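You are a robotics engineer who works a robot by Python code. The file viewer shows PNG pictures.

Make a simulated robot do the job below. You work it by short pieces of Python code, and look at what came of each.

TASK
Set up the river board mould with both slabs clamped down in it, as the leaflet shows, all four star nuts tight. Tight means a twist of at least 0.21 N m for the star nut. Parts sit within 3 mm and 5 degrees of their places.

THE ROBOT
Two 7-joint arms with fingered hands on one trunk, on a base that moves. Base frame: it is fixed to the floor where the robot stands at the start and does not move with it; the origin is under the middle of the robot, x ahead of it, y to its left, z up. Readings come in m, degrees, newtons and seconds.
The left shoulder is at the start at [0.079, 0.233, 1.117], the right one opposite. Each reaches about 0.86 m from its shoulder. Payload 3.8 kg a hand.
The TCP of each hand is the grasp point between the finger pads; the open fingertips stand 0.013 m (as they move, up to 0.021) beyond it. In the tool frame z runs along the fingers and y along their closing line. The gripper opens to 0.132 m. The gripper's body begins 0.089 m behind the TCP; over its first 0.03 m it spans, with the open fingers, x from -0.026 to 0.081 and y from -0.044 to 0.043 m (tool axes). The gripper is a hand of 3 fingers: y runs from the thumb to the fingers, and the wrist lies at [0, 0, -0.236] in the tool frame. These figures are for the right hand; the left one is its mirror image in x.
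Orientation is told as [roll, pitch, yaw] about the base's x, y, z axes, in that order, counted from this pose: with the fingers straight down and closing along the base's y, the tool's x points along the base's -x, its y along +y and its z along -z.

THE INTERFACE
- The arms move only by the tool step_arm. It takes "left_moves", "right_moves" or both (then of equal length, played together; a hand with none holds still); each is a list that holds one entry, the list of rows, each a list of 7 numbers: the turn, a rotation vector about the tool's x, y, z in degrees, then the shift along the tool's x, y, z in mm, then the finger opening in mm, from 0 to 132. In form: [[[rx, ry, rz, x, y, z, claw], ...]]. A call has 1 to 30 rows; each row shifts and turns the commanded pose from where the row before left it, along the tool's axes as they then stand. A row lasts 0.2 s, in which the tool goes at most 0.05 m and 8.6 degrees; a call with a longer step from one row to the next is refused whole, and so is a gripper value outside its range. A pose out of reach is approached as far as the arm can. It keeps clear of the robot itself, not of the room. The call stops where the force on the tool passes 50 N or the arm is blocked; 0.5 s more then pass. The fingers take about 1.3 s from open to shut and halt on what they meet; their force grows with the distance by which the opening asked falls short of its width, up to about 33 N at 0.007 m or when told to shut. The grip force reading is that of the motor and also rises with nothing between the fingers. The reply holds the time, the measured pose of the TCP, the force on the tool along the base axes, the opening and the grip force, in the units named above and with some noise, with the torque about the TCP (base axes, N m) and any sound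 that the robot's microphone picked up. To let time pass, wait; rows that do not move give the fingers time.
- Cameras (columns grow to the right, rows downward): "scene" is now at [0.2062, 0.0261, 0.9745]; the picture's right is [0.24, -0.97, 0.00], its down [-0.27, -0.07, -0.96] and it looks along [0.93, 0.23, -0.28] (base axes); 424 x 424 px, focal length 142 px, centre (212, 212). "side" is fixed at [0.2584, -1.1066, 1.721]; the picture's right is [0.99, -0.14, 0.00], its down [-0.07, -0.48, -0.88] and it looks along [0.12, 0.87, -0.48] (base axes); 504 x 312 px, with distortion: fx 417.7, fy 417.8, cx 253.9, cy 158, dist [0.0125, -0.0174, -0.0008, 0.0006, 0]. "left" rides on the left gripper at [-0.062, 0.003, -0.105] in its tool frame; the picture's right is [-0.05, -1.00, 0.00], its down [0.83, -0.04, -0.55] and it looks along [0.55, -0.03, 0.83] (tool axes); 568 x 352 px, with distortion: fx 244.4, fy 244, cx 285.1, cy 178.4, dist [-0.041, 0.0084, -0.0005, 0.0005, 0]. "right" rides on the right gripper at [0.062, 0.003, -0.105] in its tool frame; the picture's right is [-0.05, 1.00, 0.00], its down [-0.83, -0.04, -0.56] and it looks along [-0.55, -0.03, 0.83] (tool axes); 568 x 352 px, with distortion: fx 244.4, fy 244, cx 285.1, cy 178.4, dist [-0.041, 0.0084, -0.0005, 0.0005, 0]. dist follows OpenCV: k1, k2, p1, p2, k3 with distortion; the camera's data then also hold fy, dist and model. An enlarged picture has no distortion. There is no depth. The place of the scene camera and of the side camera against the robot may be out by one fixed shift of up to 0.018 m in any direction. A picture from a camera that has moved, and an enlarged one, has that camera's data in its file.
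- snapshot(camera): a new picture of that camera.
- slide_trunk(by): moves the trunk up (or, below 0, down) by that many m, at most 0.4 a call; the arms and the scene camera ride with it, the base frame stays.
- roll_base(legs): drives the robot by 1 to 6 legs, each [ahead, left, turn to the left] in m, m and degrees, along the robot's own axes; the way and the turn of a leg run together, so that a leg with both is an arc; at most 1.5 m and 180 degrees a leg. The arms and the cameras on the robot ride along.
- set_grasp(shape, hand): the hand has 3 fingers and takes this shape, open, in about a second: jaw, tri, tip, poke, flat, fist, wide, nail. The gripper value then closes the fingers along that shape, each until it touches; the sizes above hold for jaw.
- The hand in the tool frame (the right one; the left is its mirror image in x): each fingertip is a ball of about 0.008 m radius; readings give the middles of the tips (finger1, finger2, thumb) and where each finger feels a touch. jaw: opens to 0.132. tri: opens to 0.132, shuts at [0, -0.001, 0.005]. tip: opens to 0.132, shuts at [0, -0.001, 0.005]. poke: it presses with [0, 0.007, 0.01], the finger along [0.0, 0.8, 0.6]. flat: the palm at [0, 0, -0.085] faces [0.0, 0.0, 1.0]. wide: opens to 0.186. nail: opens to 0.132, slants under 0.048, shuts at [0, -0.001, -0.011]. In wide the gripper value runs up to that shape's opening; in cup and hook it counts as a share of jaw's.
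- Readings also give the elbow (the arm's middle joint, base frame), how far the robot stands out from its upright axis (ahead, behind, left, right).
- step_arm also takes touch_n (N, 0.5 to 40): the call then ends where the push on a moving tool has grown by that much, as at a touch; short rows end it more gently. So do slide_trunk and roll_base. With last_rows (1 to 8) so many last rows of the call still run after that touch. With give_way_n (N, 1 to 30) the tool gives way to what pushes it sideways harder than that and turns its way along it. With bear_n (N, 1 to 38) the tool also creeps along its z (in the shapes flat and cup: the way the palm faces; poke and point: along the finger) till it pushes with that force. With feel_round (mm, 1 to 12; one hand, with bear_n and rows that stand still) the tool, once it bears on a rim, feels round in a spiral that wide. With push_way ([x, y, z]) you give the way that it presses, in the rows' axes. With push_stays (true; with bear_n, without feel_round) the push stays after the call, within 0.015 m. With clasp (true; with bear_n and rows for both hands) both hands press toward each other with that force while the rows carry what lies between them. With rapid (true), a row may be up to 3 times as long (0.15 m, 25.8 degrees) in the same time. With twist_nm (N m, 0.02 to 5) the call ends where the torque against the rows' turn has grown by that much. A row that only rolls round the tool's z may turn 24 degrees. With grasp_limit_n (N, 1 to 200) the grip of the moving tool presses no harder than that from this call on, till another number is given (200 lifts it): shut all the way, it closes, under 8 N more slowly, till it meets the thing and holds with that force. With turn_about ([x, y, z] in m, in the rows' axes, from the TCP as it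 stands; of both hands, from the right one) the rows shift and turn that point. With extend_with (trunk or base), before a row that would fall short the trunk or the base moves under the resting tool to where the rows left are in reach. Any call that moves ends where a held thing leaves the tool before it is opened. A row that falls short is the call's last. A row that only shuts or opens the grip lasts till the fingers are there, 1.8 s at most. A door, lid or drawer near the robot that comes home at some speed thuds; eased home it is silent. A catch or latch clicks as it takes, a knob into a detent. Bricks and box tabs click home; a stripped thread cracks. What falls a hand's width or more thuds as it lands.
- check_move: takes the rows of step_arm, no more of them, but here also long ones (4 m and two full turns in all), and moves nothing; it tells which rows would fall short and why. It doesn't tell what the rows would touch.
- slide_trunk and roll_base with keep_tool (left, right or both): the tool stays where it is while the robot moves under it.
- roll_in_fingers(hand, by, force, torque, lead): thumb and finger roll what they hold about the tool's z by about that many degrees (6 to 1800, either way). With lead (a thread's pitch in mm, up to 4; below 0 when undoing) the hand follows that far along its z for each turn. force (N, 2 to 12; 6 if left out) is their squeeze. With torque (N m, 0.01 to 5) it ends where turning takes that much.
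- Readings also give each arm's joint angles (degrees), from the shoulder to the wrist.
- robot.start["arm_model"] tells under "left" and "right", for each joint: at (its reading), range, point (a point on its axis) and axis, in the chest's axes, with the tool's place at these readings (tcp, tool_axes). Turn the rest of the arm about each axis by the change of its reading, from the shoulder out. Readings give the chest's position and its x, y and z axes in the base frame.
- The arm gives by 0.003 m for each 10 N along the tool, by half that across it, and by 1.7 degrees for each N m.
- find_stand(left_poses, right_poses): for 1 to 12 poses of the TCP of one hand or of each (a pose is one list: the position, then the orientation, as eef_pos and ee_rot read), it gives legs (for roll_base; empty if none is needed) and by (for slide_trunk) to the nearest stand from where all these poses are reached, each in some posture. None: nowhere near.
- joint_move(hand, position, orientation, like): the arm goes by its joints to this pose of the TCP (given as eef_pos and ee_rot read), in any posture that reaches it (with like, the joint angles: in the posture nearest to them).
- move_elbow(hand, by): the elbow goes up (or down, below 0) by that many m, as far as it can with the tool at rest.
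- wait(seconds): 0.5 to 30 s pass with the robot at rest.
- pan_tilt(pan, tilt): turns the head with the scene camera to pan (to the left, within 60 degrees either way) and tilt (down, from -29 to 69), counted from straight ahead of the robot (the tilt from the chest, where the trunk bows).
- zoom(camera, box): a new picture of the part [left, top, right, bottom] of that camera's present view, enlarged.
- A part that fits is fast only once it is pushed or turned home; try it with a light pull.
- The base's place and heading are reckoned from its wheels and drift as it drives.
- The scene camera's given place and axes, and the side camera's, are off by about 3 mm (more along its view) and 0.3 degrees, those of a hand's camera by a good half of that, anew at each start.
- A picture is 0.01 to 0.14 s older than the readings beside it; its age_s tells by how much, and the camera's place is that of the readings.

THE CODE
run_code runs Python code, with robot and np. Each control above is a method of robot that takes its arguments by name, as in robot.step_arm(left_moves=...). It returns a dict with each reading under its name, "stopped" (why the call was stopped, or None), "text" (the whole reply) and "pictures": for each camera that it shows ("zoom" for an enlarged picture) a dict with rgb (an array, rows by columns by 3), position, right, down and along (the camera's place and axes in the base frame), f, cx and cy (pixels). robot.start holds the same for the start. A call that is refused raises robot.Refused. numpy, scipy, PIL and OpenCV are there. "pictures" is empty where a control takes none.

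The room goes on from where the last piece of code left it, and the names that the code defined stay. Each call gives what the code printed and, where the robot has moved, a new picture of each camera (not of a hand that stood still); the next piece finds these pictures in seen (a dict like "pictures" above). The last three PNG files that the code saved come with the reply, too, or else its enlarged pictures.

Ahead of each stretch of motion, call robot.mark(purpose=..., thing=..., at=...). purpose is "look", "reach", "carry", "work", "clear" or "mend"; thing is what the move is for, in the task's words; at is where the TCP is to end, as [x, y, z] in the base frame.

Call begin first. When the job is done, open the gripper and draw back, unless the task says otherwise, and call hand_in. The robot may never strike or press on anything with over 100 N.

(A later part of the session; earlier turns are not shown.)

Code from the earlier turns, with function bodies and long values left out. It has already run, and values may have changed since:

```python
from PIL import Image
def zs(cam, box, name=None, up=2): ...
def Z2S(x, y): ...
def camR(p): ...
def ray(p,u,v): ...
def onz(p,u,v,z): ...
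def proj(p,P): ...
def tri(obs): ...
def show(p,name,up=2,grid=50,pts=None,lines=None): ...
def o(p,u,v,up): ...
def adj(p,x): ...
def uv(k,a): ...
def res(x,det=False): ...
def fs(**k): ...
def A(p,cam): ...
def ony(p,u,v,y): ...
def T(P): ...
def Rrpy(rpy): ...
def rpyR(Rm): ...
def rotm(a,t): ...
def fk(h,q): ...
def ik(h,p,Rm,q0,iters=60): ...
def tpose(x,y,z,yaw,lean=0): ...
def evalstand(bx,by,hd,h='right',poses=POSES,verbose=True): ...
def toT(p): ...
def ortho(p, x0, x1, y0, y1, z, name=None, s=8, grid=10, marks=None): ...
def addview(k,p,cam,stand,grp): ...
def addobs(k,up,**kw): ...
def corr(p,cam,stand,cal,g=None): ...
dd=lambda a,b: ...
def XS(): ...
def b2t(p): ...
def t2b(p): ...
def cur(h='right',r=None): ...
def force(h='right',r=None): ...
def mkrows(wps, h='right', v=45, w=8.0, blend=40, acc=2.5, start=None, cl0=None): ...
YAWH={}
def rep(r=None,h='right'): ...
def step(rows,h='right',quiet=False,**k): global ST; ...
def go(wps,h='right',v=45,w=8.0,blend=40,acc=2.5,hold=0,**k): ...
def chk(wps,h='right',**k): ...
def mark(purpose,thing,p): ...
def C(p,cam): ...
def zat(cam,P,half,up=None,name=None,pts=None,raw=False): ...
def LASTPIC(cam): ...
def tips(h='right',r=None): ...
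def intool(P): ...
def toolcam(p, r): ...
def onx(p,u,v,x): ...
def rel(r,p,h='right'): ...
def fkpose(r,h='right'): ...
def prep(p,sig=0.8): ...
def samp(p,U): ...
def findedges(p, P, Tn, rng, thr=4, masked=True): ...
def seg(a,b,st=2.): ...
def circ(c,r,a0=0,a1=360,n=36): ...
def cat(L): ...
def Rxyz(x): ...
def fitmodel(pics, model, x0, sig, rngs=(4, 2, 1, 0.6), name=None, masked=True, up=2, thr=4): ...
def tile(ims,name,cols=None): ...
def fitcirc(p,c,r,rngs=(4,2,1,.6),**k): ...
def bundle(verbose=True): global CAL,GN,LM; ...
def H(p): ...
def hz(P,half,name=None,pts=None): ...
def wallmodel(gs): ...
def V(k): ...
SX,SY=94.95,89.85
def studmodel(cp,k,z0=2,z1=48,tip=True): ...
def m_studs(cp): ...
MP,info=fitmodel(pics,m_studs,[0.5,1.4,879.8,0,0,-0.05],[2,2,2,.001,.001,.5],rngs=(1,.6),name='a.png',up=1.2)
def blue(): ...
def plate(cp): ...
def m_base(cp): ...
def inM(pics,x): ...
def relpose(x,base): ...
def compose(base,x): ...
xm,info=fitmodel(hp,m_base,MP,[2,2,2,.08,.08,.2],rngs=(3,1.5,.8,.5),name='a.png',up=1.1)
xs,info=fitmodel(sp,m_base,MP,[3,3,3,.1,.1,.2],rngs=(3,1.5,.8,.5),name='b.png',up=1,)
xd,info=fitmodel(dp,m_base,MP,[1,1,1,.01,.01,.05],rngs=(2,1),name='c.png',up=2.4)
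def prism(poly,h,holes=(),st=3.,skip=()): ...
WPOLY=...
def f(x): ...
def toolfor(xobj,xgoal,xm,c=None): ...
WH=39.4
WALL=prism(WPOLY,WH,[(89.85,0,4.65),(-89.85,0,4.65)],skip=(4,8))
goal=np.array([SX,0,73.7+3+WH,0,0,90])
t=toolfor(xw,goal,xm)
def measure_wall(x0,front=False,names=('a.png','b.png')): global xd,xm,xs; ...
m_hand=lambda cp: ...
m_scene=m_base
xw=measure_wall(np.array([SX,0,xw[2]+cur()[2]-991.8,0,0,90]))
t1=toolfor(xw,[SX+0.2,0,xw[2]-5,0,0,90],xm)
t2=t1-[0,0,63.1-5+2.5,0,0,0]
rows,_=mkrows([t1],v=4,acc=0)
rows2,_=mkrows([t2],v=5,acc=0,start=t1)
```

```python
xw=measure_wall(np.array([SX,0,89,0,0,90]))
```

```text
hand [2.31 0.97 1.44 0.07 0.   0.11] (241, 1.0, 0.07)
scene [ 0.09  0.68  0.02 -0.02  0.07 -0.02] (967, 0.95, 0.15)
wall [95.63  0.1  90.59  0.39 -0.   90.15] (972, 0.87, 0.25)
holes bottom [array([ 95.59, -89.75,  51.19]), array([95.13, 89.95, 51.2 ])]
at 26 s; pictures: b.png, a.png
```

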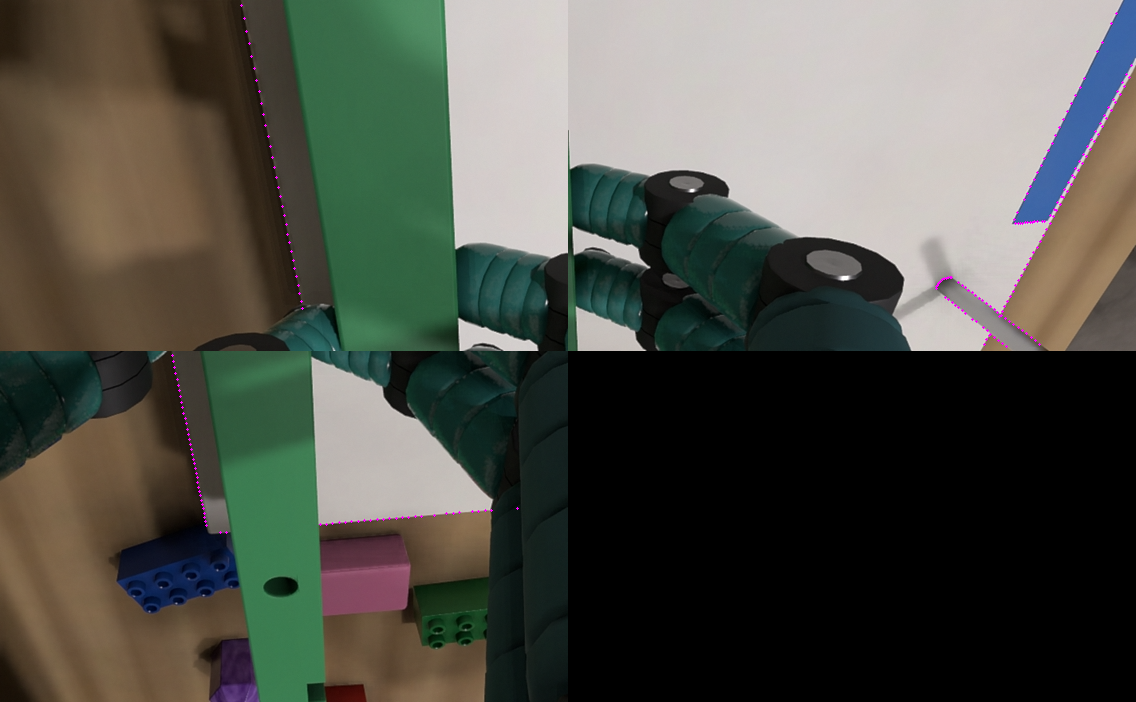

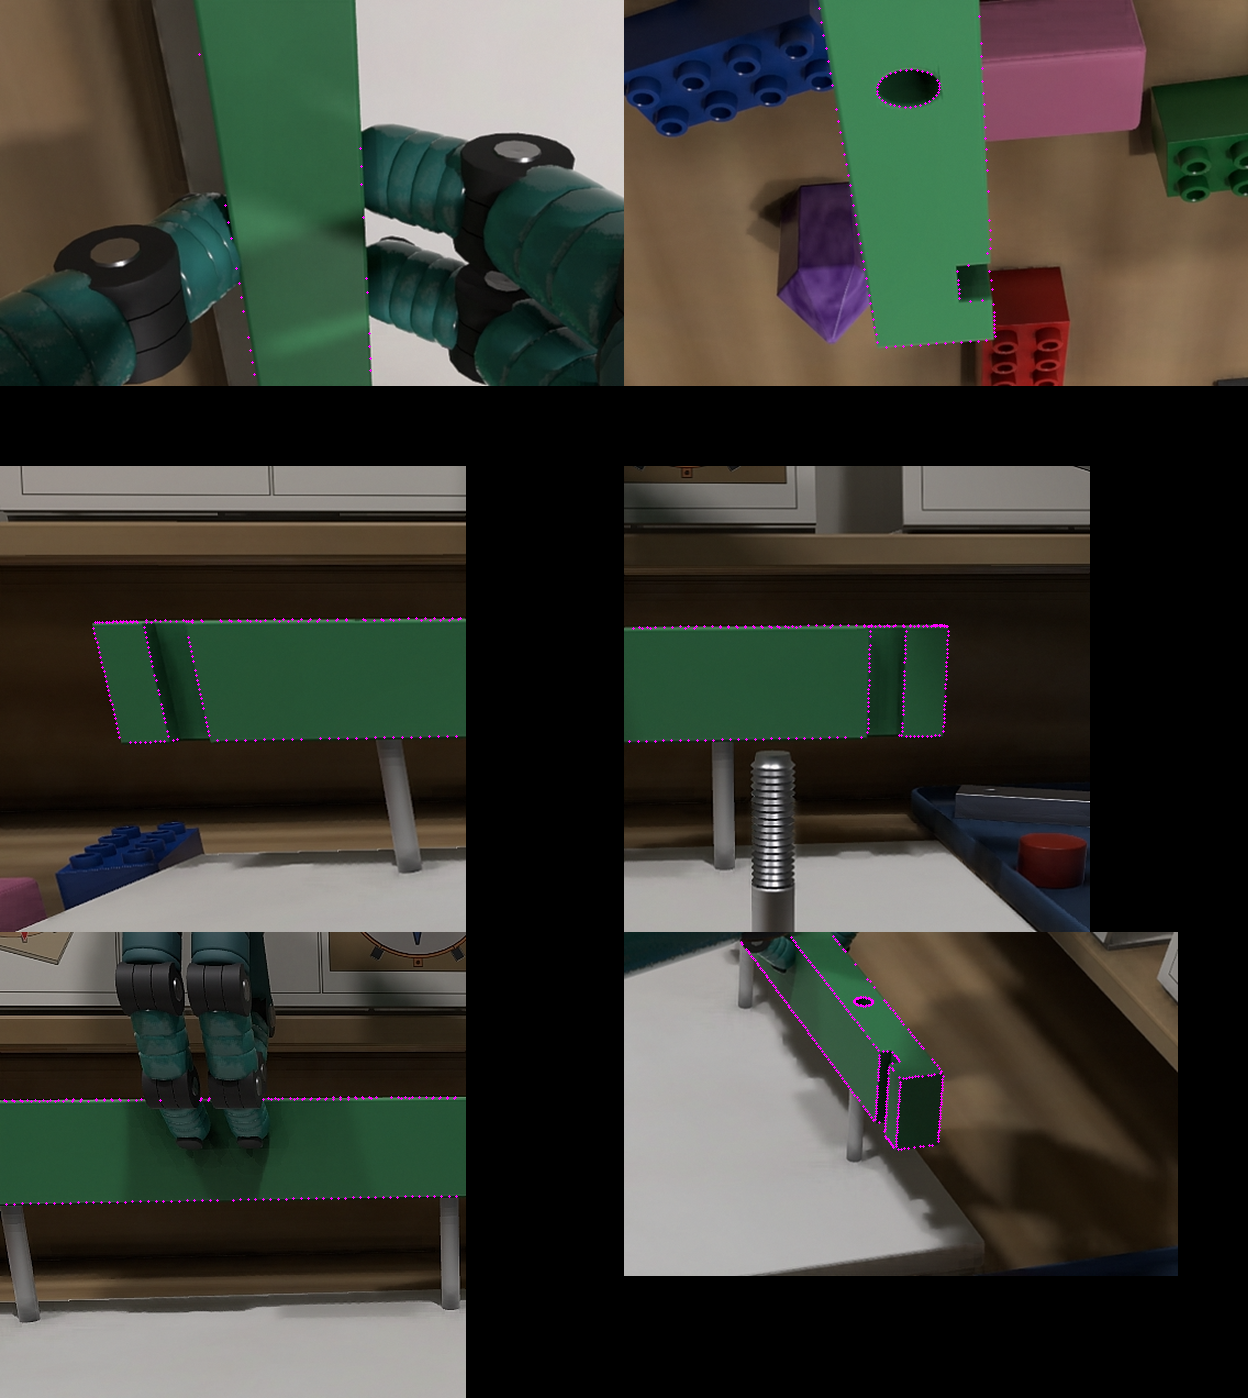

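```python
t1=toolfor(xw,[SX-0.1,0,xw[2]+0.2,0.1,0,90],xm); t2=t1-[0,0,51.4+2.5,0,0,0]; t15=t1-[0,0,3,0,0,0]
rows,_=mkrows([t1],v=2,acc=0); rows1,_=mkrows([t15],v=1.5,acc=0,start=t1); rows2,_=mkrows([t2],v=5,acc=0,start=t15)
r=step(rows+rows1+rows2,touch_n=8)
zat('scene',[95,0,900],90,name='a.png')
```

```text
t 27.2 pose [ 98.    0.7 961.7   1.2  -0.3  87.4] F [ 0.6 -2.  -1.5] M [0.05, -0.01, -0.03] w 0.0251 gf 33.3 q [ 116.   35.  -69.   69.   95.  -98. -108.] elb [ -27. -265. 1150.] stop stopped in row 6 (right hand): the force on the tool changed by as much as was asked; the commanded pose now lies on the row's line, as far along as the tool got ["right joints allow a turn about the tool's z of: [280.0, -60.0]", "stopped in row 6 (right hand): the force on the tool changed by as much as was asked; the commanded pose now lies on the row's line, as far along as the tool got"] [('right_touch', [[0.0108, 0.0117, 0.004], [-0.0125, 0.0129, 0.0029], [0.0006, -0.0097, 0.001]])]
at 27 s; pictures: scene, right, side, a.png
```

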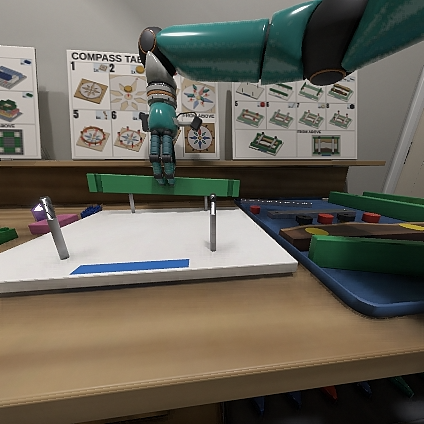

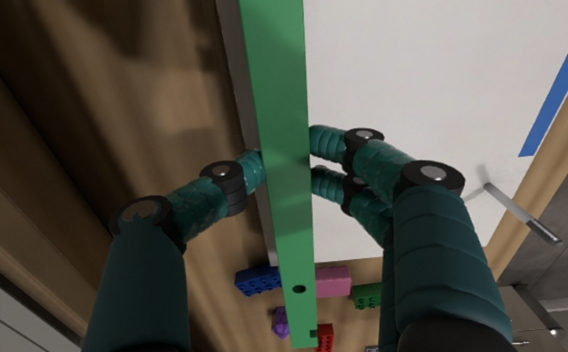

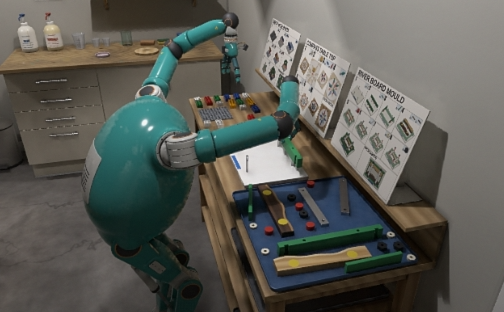

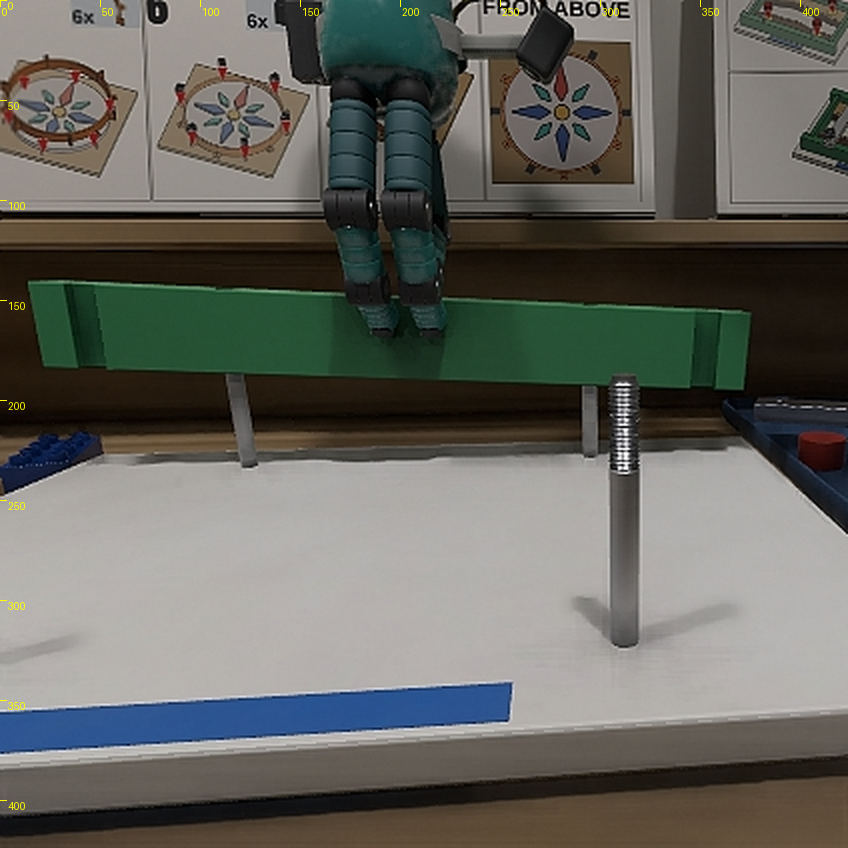

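```python
xw=measure_wall(np.array([SX,-1.5,85.6,0,-3,90]))
```

```text
hand [1.69 0.67 1.38 0.08 0.05 0.09] (231, 1.0, 0.08)
scene [ 0.04  0.64  0.09 -0.01  0.06 -0.01] (947, 0.97, 0.16)
wall [94.92 -1.64 85.74  0.09 -3.04 89.72] (849, 0.96, 0.19)
holes bottom [array([ 94.43, -89.27,  41.63]), array([95.31, 90.17, 51.16])]
at 27 s; pictures: b.png, a.png
```

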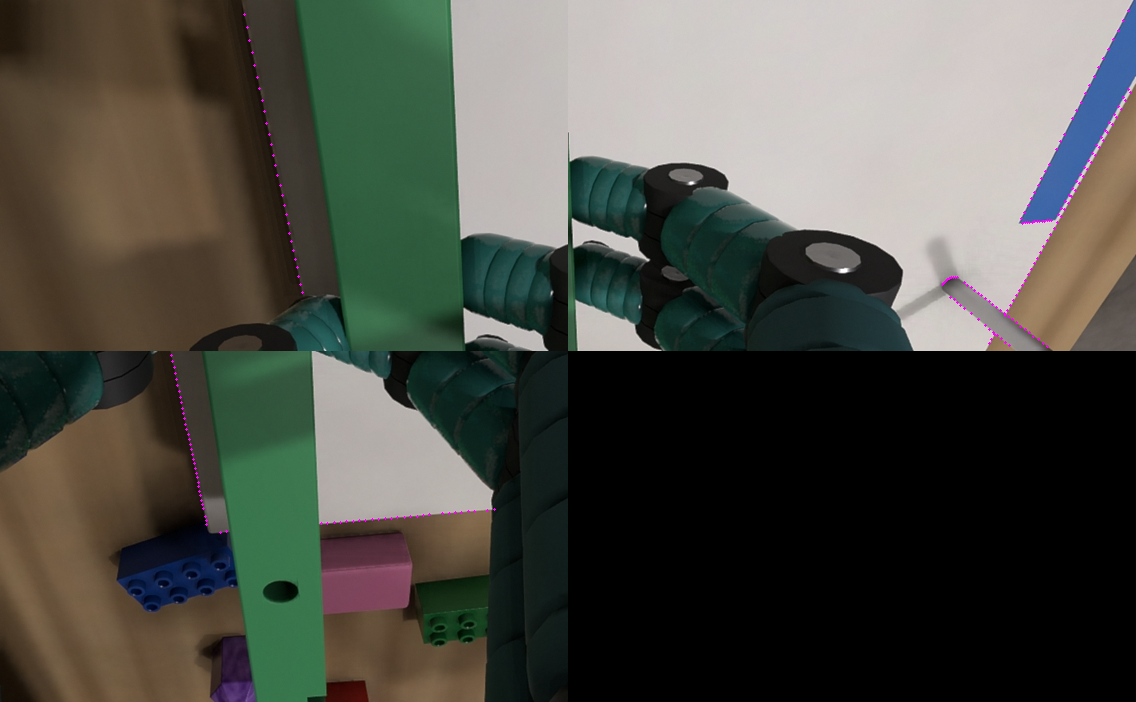

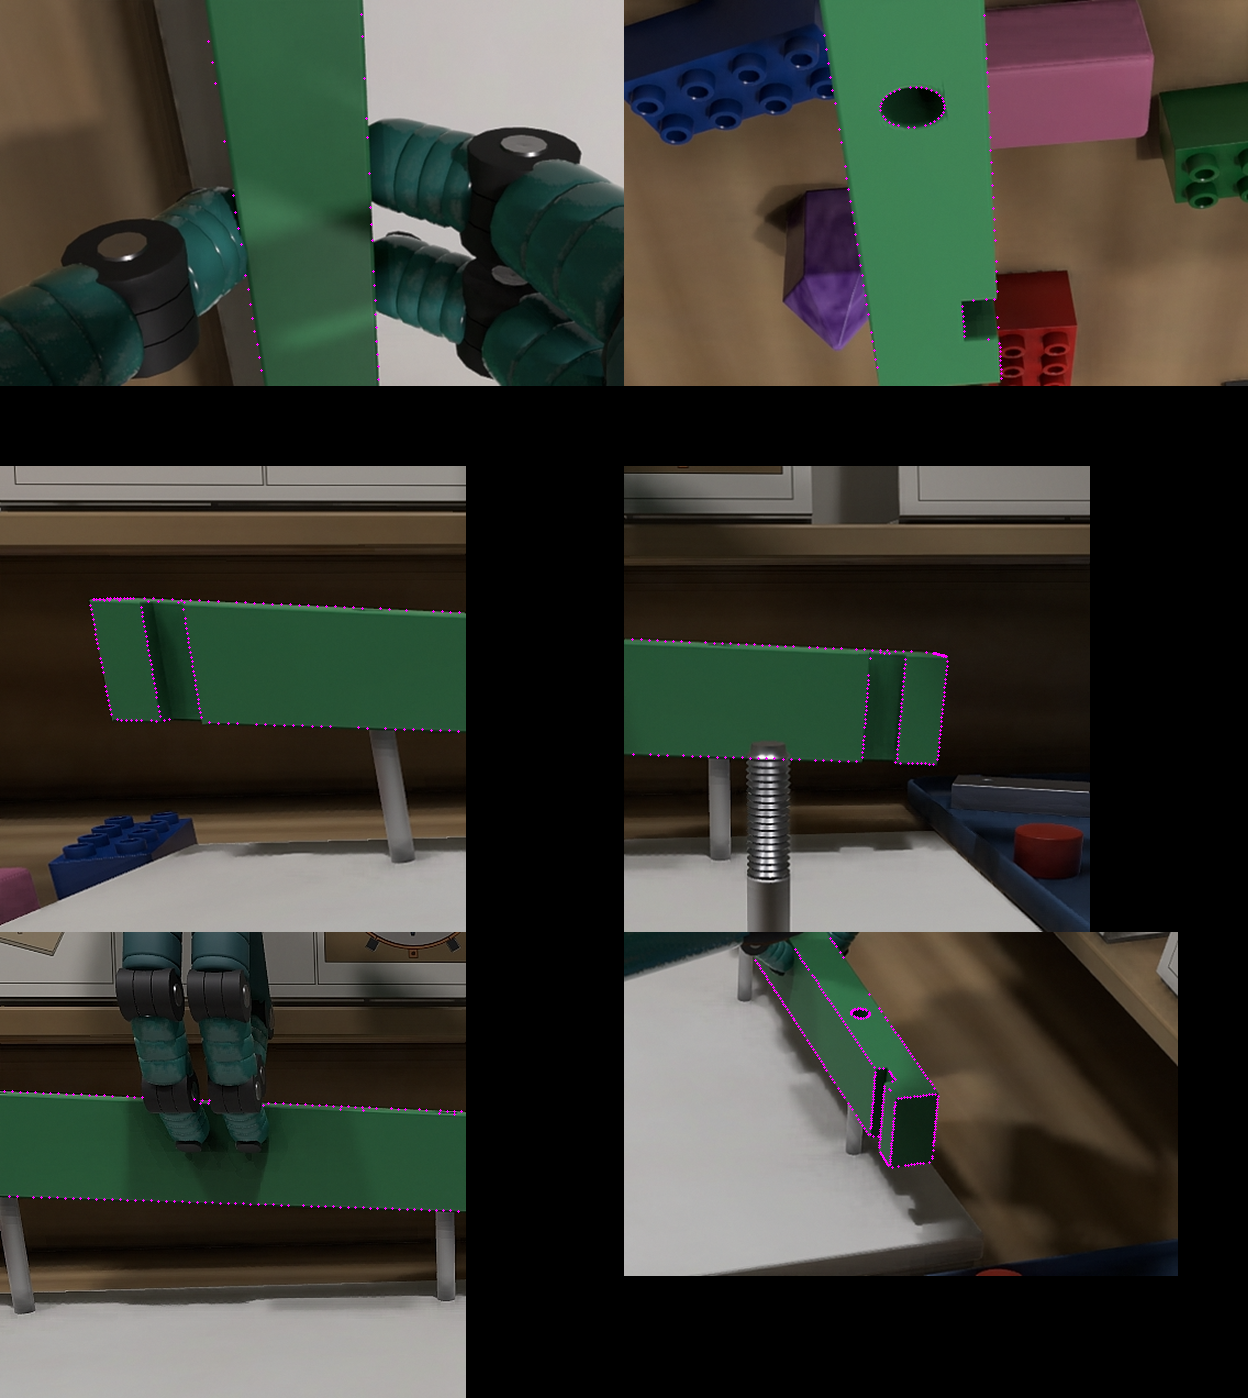

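```python
mark("mend","long wall",[98,2,915])
def holes(x,h=None,d=89.85): return np.array([Rxyz(x)@[s*d,0,-(h or WH)]+x[:3] for s in(-1,1)])
g=xw.copy(); g[3]=0; g[5]=90.15; g[4]=-2.8
hb=holes(g); g[:3]+=np.array([SX-0.2,SY-0.25,52.0])-hb[1]; print(g,holes(g))
t1=toolfor(xw,g,xm); rows,_=mkrows([t1],v=2,acc=0); step(rows)
xw=measure_wall(g,names=(None,None))
```

```text
[94.99   -2.0671 86.9638  0.     -2.8    90.15  ] [[ 95.2199 -89.8848  43.2217]
 [ 94.75    89.6     52.    ]]
t 27.9 pose [ 98.    0.7 962.    0.9   0.2  88. ] F [-0.9 -2.3 -3.2] M [0.06, 0.04, -0.03] w 0.0251 gf 33.1 q [ 116.   35.  -69.   69.   95.  -99. -108.] elb [ -28. -267. 1155.] stop None ["right joints allow a turn about the tool's z of: [280.0, -60.0]"] [('right_touch', [[0.0114, 0.0121, 0.0036], [-0.012, 0.0128, 0.0032], [0.0, -0.0082, 0.0022]])]
hand [1.65 0.83 1.53 0.09 0.06 0.  ] (230, 1.0, 0.09)
scene [ 0.14  0.72 -0.03 -0.02  0.07 -0.02] (954, 0.96, 0.15)
wall [94.93 -1.62 85.82  0.02 -3.   89.71] (857, 0.96, 0.2)
holes bottom [array([ 94.48, -89.28,  41.77]), array([95.38, 90.17, 51.18])]
at 28 s; pictures: scene, side, 210_zoom.png, 211_zoom.png, 213_zoom.png
```

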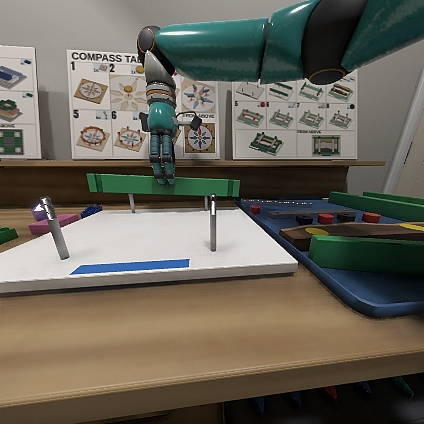

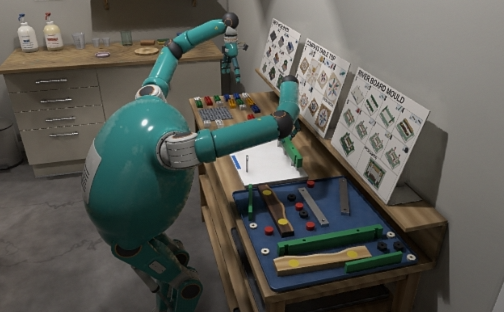

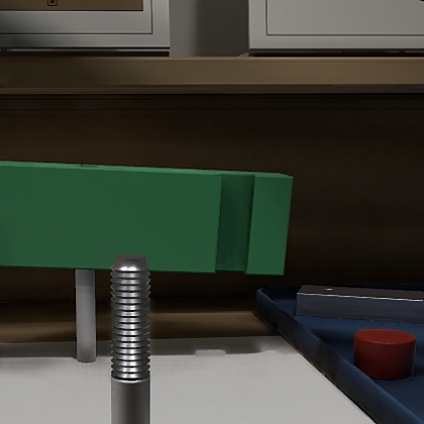

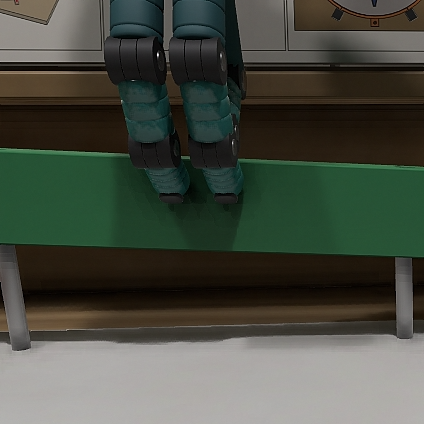

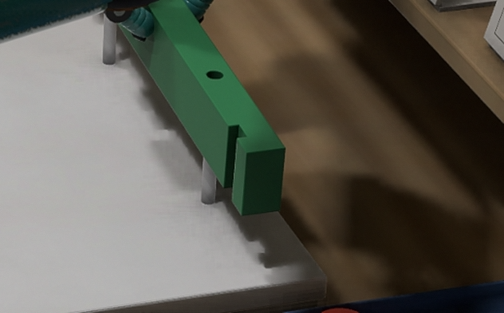

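```python
g=np.array([SX-0.4,-0.1,52.3+WH,0,0,90]); t1=toolfor(xw,g,xm); print(cur(),t1)
rows,_=mkrows([t1],v=1.5,w=0.8,acc=0); step(rows,touch_n=12)
xw=measure_wall(g,names=('a.png',None))
```

```text
[ 97.9639   0.7491 962.       0.9      0.2     87.9682] [ 97.5924   2.0082 967.8724   0.7941   3.1994  88.2543]
t 29.1 pose [ 96.7   4.  967.1   1.1   3.1  88.4] F [ 0.7  0.  -2.6] M [-0.01, 0.0, 0.01] w 0.0251 gf 32.9 q [ 118.   33.  -70.   66.   94. -101. -109.] elb [ -28. -249. 1158.] stop None ["right joints allow a turn about the tool's z of: [280.0, -60.0]"] [('right_touch', [[0.0112, 0.0116, 0.0036], [-0.0119, 0.013, 0.0034], [-0.0002, -0.009, 0.001]])]
hand [ 0.86  2.07  0.86 -0.04  0.01  0.04] (245, 1.0, 0.08)
scene [ 0.13  0.83  0.01 -0.03  0.08 -0.01] (961, 0.96, 0.15)
wall [94.53  0.79 91.55  0.23  2.27 90.49] (958, 0.95, 0.37)
holes bottom [array([ 95.15, -90.54,  55.74]), array([93.63, 89.01, 48.63])]
at 29 s; pictures: scene, right, side, a.png
```

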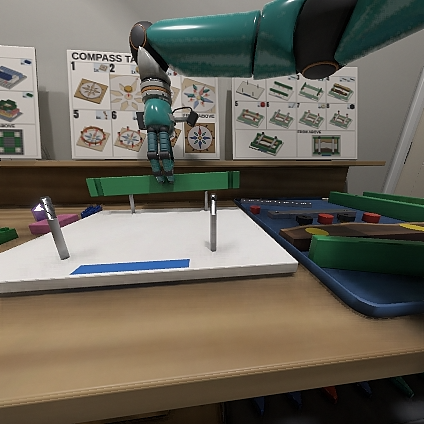

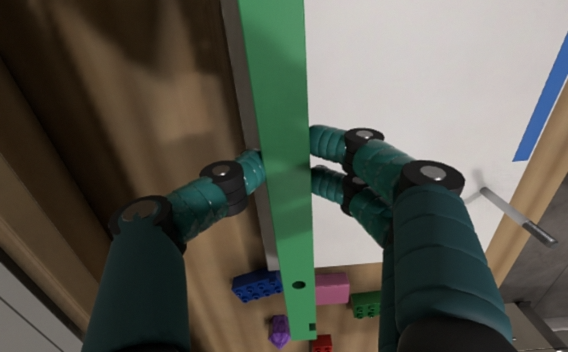

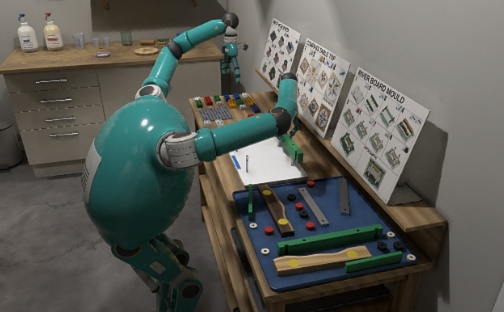

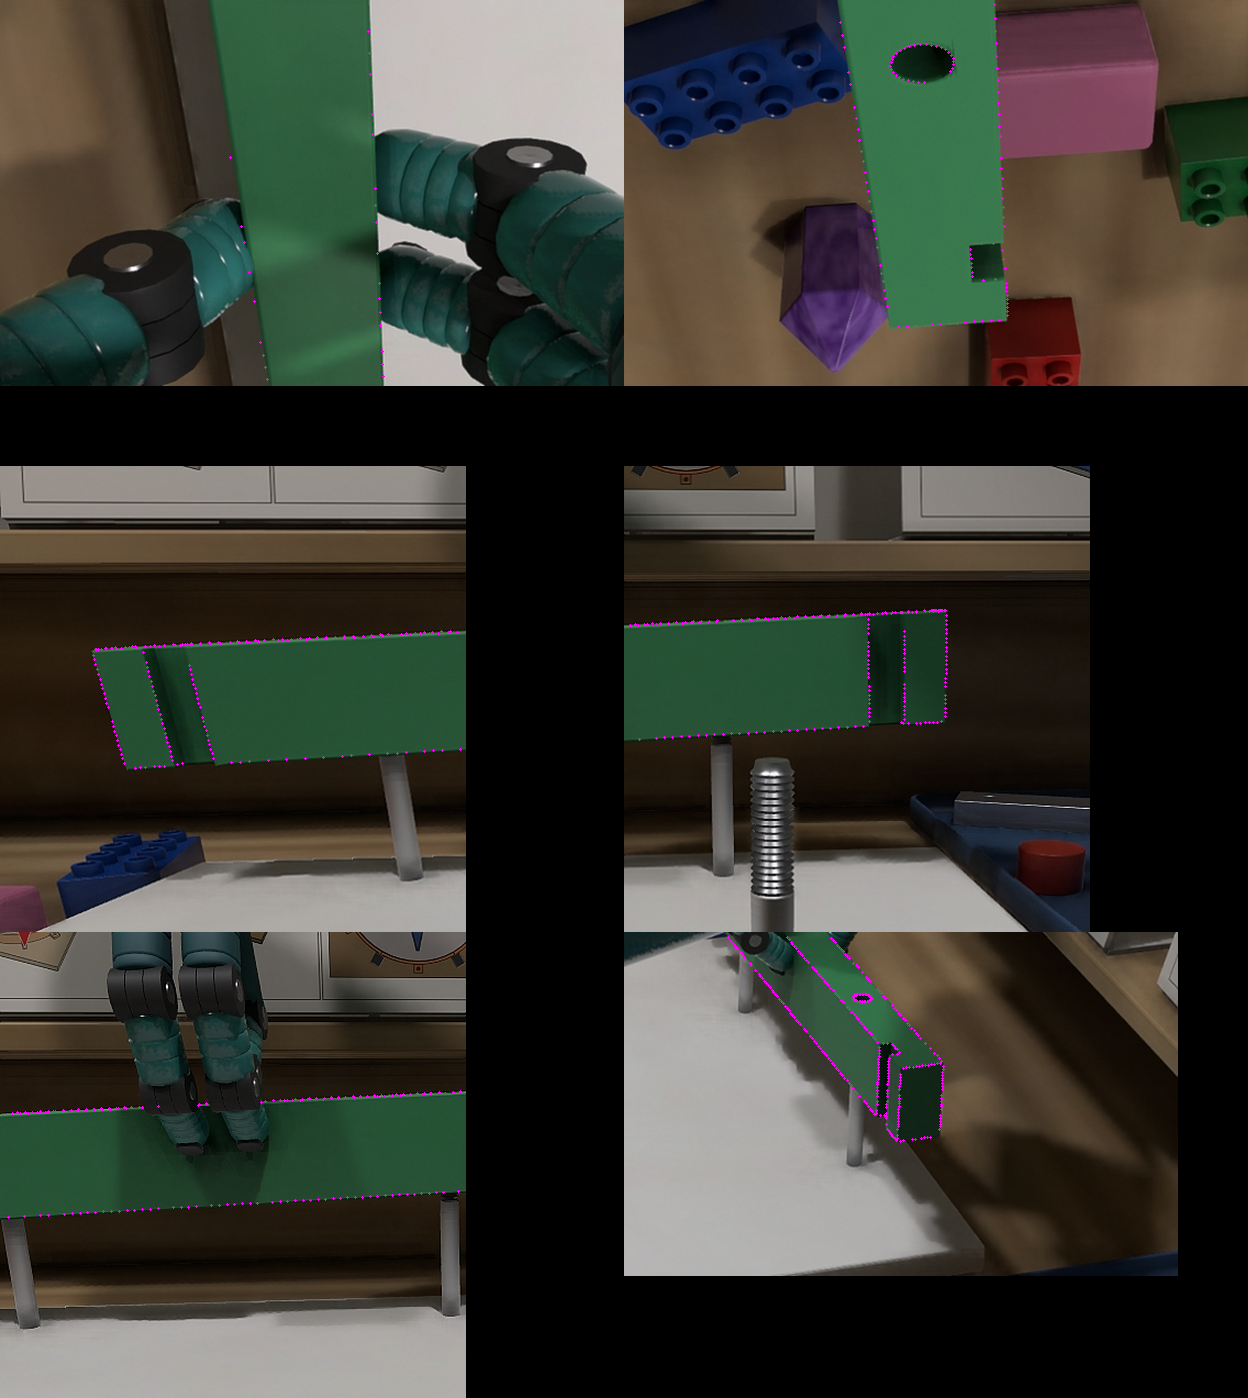

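```python
xw=measure_wall(xw,names=('a.png',None))
```

```text
hand [ 0.86  2.06  0.85 -0.03  0.01  0.04] (241, 1.0, 0.07)
scene [ 0.13  0.83  0.02 -0.03  0.08 -0.01] (973, 0.96, 0.15)
wall [94.52  0.78 91.55  0.25  2.28 90.48] (956, 0.96, 0.38)
holes bottom [array([ 95.13, -90.56,  55.75]), array([93.61, 88.99, 48.61])]
at 29 s; pictures: a.png
```

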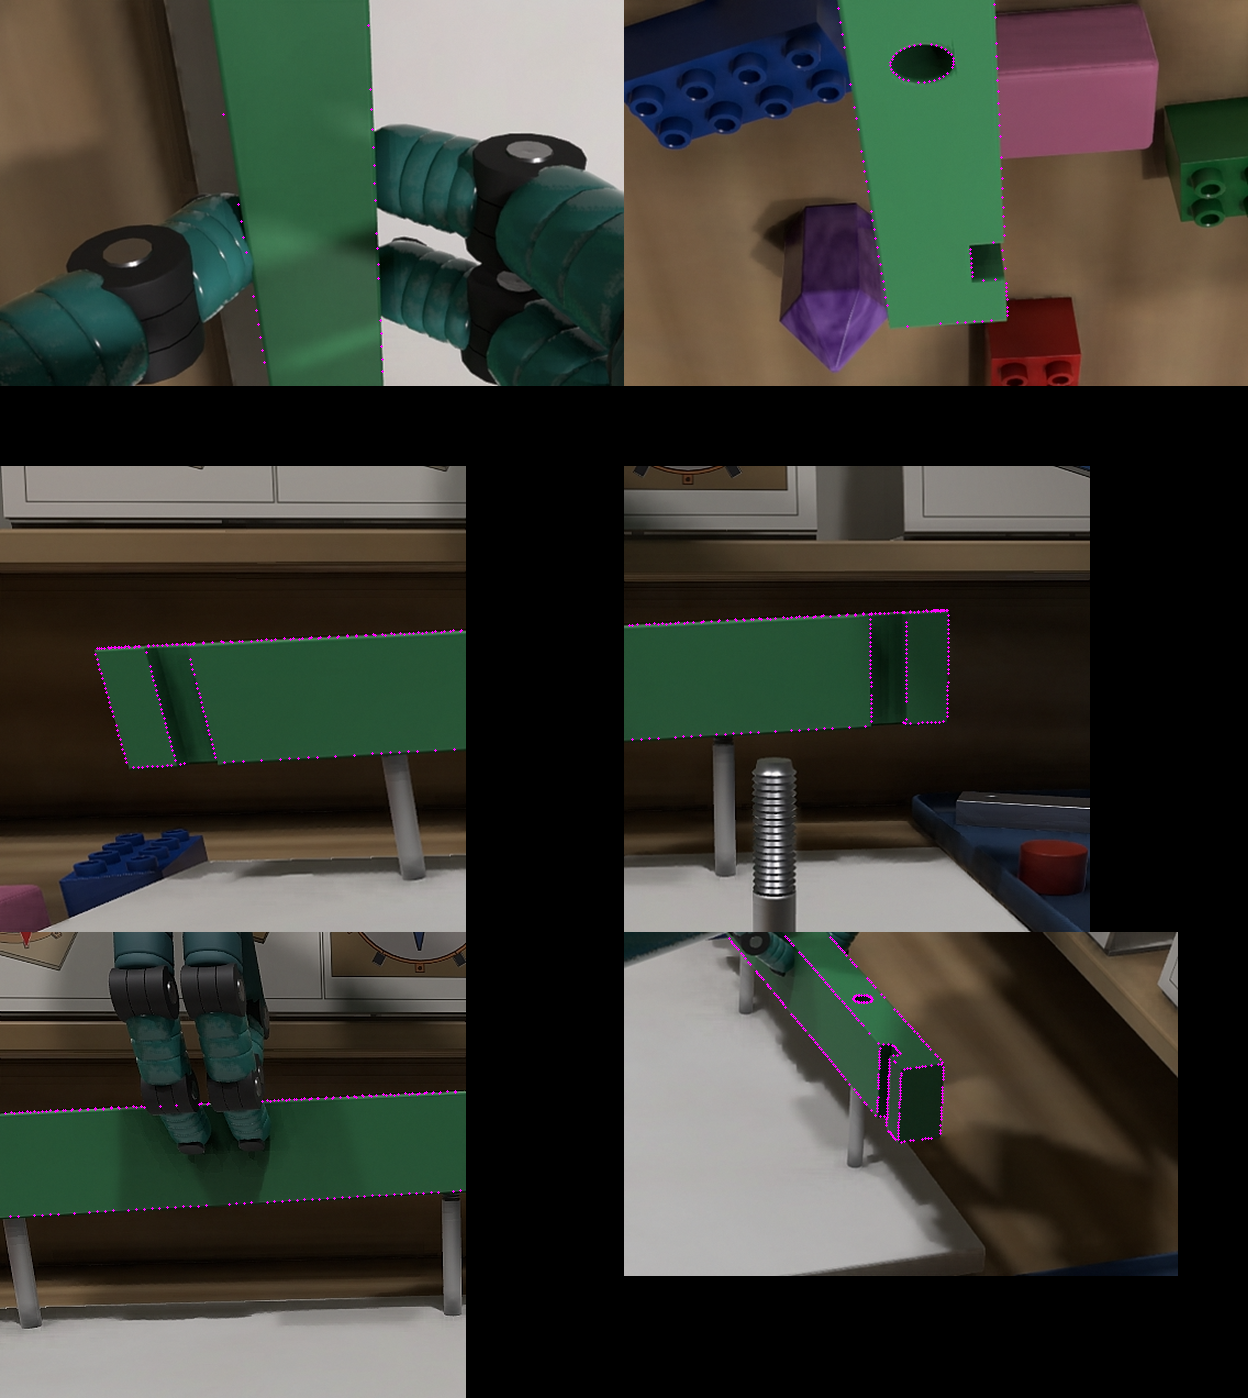

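```python
g=np.array([94.2,0,90,0,1.2,90.08]); hb=holes(g); g[:3]+=np.array([94.1,SY-0.2,48.4])-hb[1]; print(holes(g))
t1=toolfor(xw,g,xm); rows,_=mkrows([t1],v=1.5,w=0.6,acc=0); step(rows,touch_n=6)
xw=measure_wall(g,names=(None,None))
Image.new('RGB',(8,8)).save('a.png')
```

```text
[[ 94.3509 -90.0104  52.1634]
 [ 94.1     89.65    48.4   ]]
t 29.8 pose [ 97.5   4.  965.4   1.    2.   87.8] F [ 0.2  0.5 -2.3] M [0.01, 0.0, -0.01] w 0.0251 gf 32.7 q [ 117.   33.  -70.   67.   94. -100. -108.] elb [ -29. -255. 1155.] stop None ["right joints allow a turn about the tool's z of: [280.0, -60.0]"] [('right_touch', [[0.011, 0.0118, 0.0038], [-0.0119, 0.013, 0.0028], [-0.0001, -0.0089, 0.0031]])]
hand [ 1.42  2.2  -0.01  0.29 -0.01  0.09] (241, 1.0, 0.07)
scene [ 0.26  0.56 -0.09 -0.01  0.08 -0.02] (967, 0.96, 0.15)
wall [94.84  0.96 90.63  0.17  1.63 89.92] (956, 0.91, 0.41)
holes bottom [array([ 94.6 , -89.98,  53.8 ]), array([94.85, 89.65, 48.68])]
at 30 s; pictures: scene, side, a.png
```

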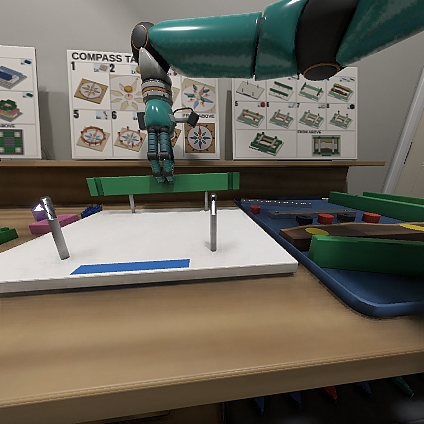

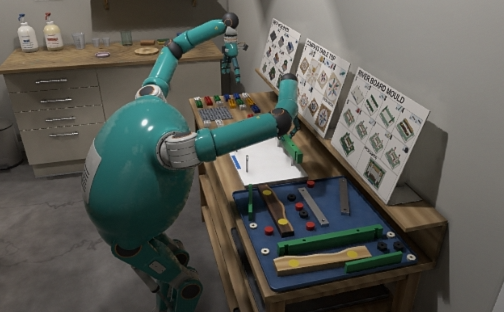

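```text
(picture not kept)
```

```python
g=np.array([94.4,-0.05,46.5+WH,0.1,0,89.9]); t1=toolfor(xw,g,xm)
rows,_=mkrows([t1],v=1.2,w=0.5,acc=0); step(rows,touch_n=5)
xw=measure_wall(g,names=('a.png','b.png'))
```

```text
t 31.1 pose [ 97.9   2.5 960.8   0.8   0.2  87.6] F [ 0.8  0.1 -2.9] M [-0.01, -0.05, 0.01] w 0.025 gf 32.8 q [ 116.   35.  -69.   70.   94.  -99. -107.] elb [ -27. -264. 1156.] stop None ["right joints allow a turn about the tool's z of: [280.0, -60.0]"] [('right_touch', [[0.0113, 0.0124, 0.0046], [-0.0123, 0.0134, 0.0027], [0.0005, -0.0091, 0.0024]])]
hand [ 2.92  1.87 -0.27  0.19  0.   -0.04] (233, 1.0, 0.08)
scene [ 0.2   0.66 -0.08 -0.01  0.08 -0.02] (960, 0.96, 0.15)
wall [93.63 -0.28 86.11 -0.53 -0.14 90.14] (867, 0.95, 0.21)
holes bottom [array([ 94.21, -90.03,  46.49]), array([93.78, 89.67, 46.93])]
at 31 s; pictures: scene, right, side, b.png, a.png
```

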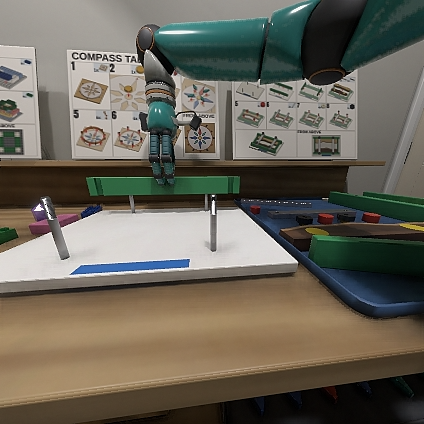

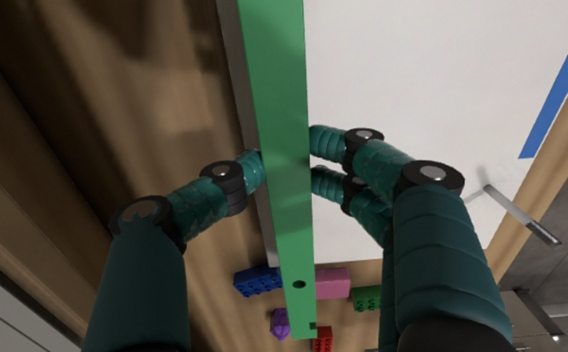

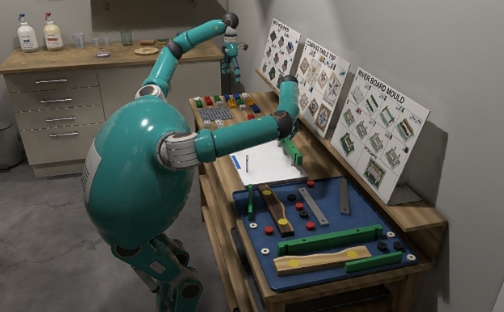

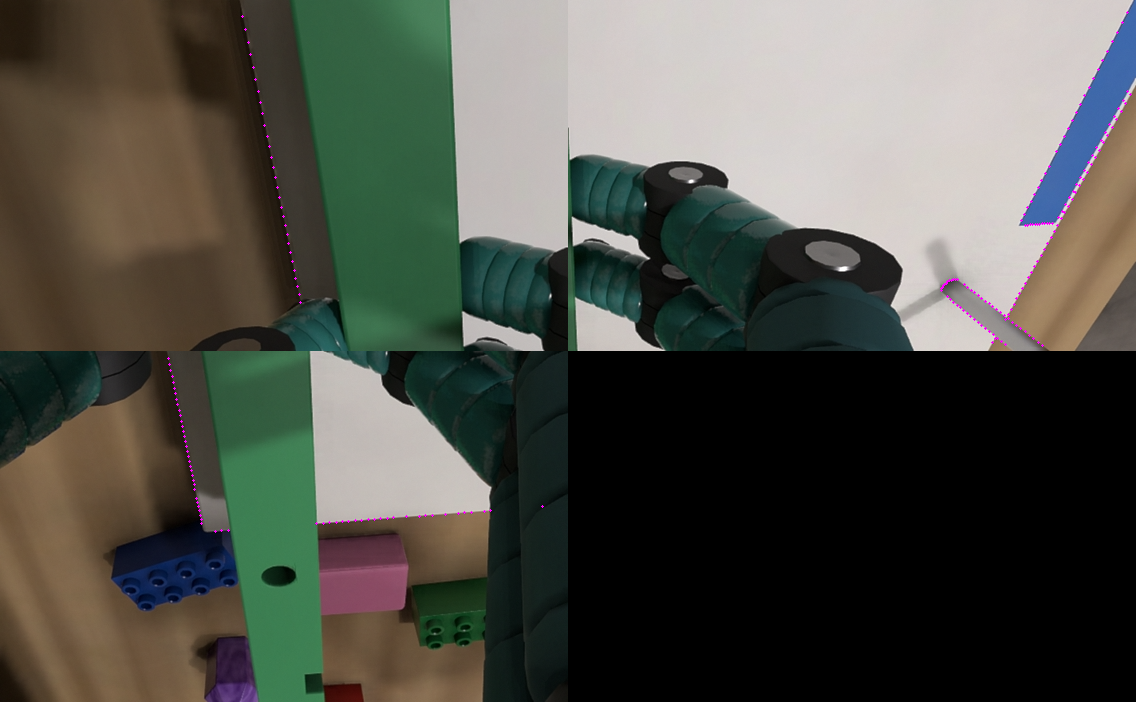

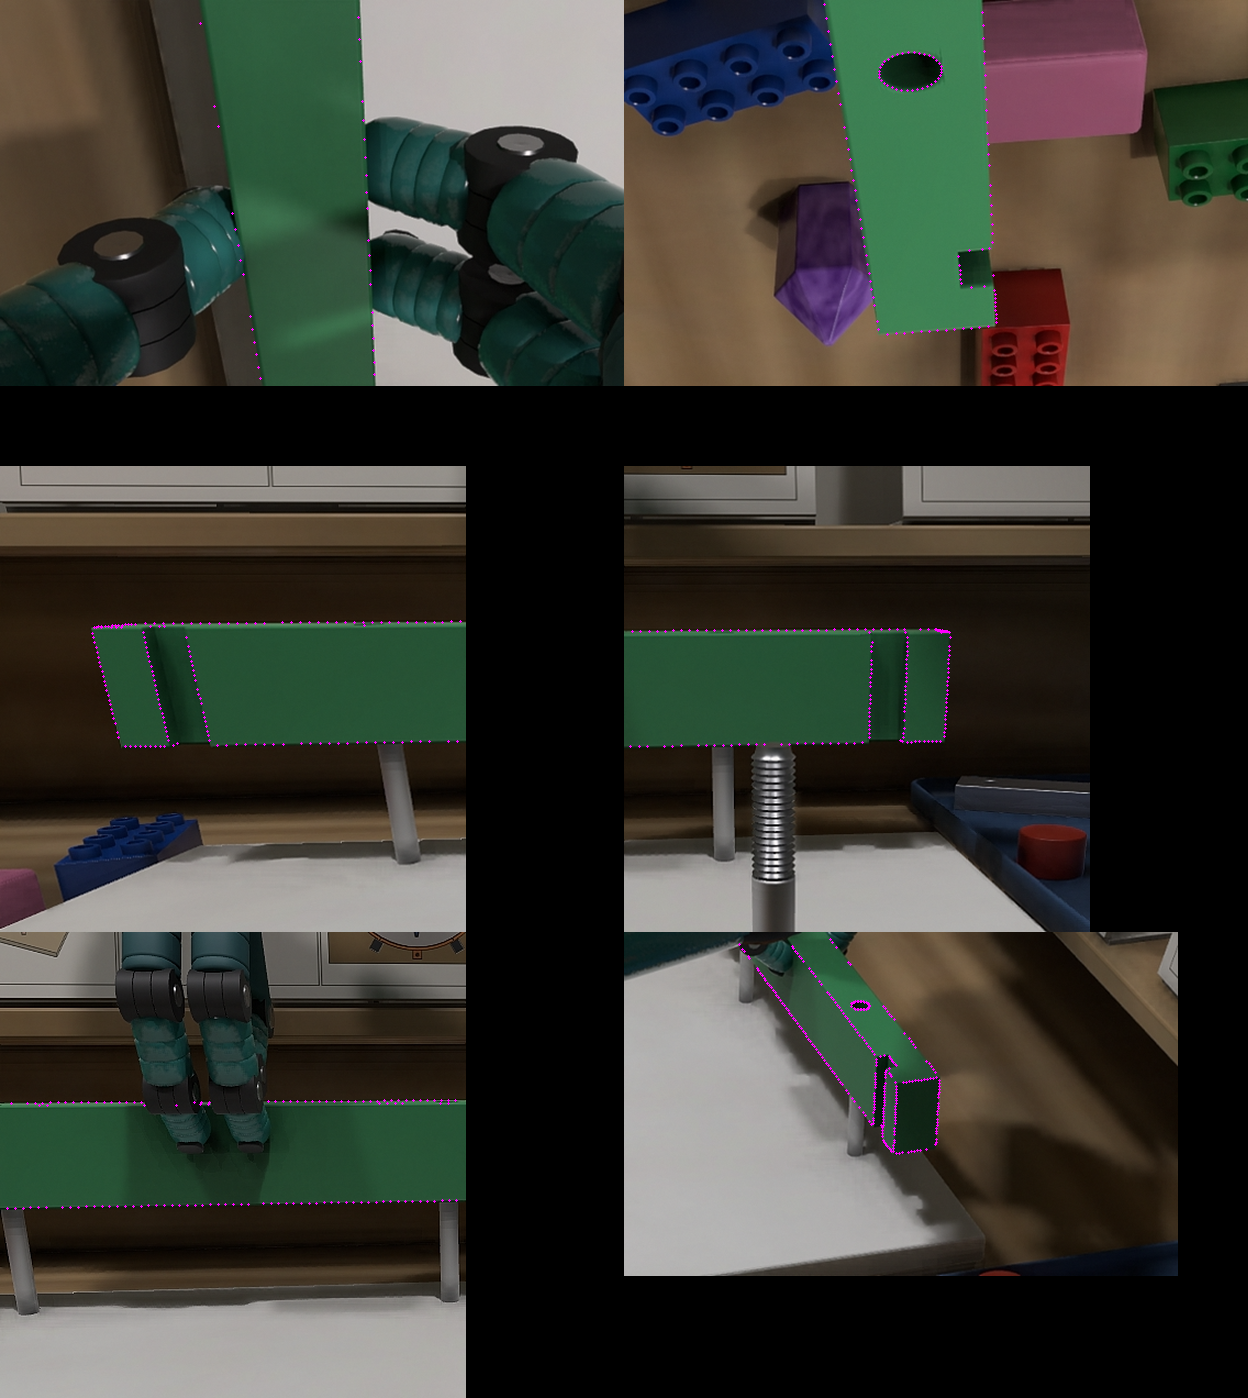

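```python
mark("carry","long wall",[98,2,914])
g=np.array([94.25,-0.15,41+WH,-0.1,0,90.05]); t1=toolfor(xw,g,xm); t2=t1-[0,0,43.5,0,0,0]
rows,_=mkrows([t1],v=3,acc=0); rows2,_=mkrows([t2],v=5,acc=0,start=t1)
r=step(rows+rows2,touch_n=7)
zat('scene',[95,0,900],90,name='a.png')
```

```text
t 33.6 pose [ 95.9   2.2 915.9   0.8   0.1  87.7] F [0.5 0.7 1.9] M [-0.04, 0.03, 0.03] w 0.0251 gf 33.2 q [ 112.   34.  -70.   71.   91.  -95. -107.] elb [ -24. -269. 1125.] stop None ["right joints allow a turn about the tool's z of: [280.0, -60.0]"] [('right_touch', [[0.0109, 0.0119, 0.0038], [-0.0116, 0.0135, 0.0031], [0.0, -0.0092, 0.002]])]
at 34 s; pictures: scene, right, side, a.png
```

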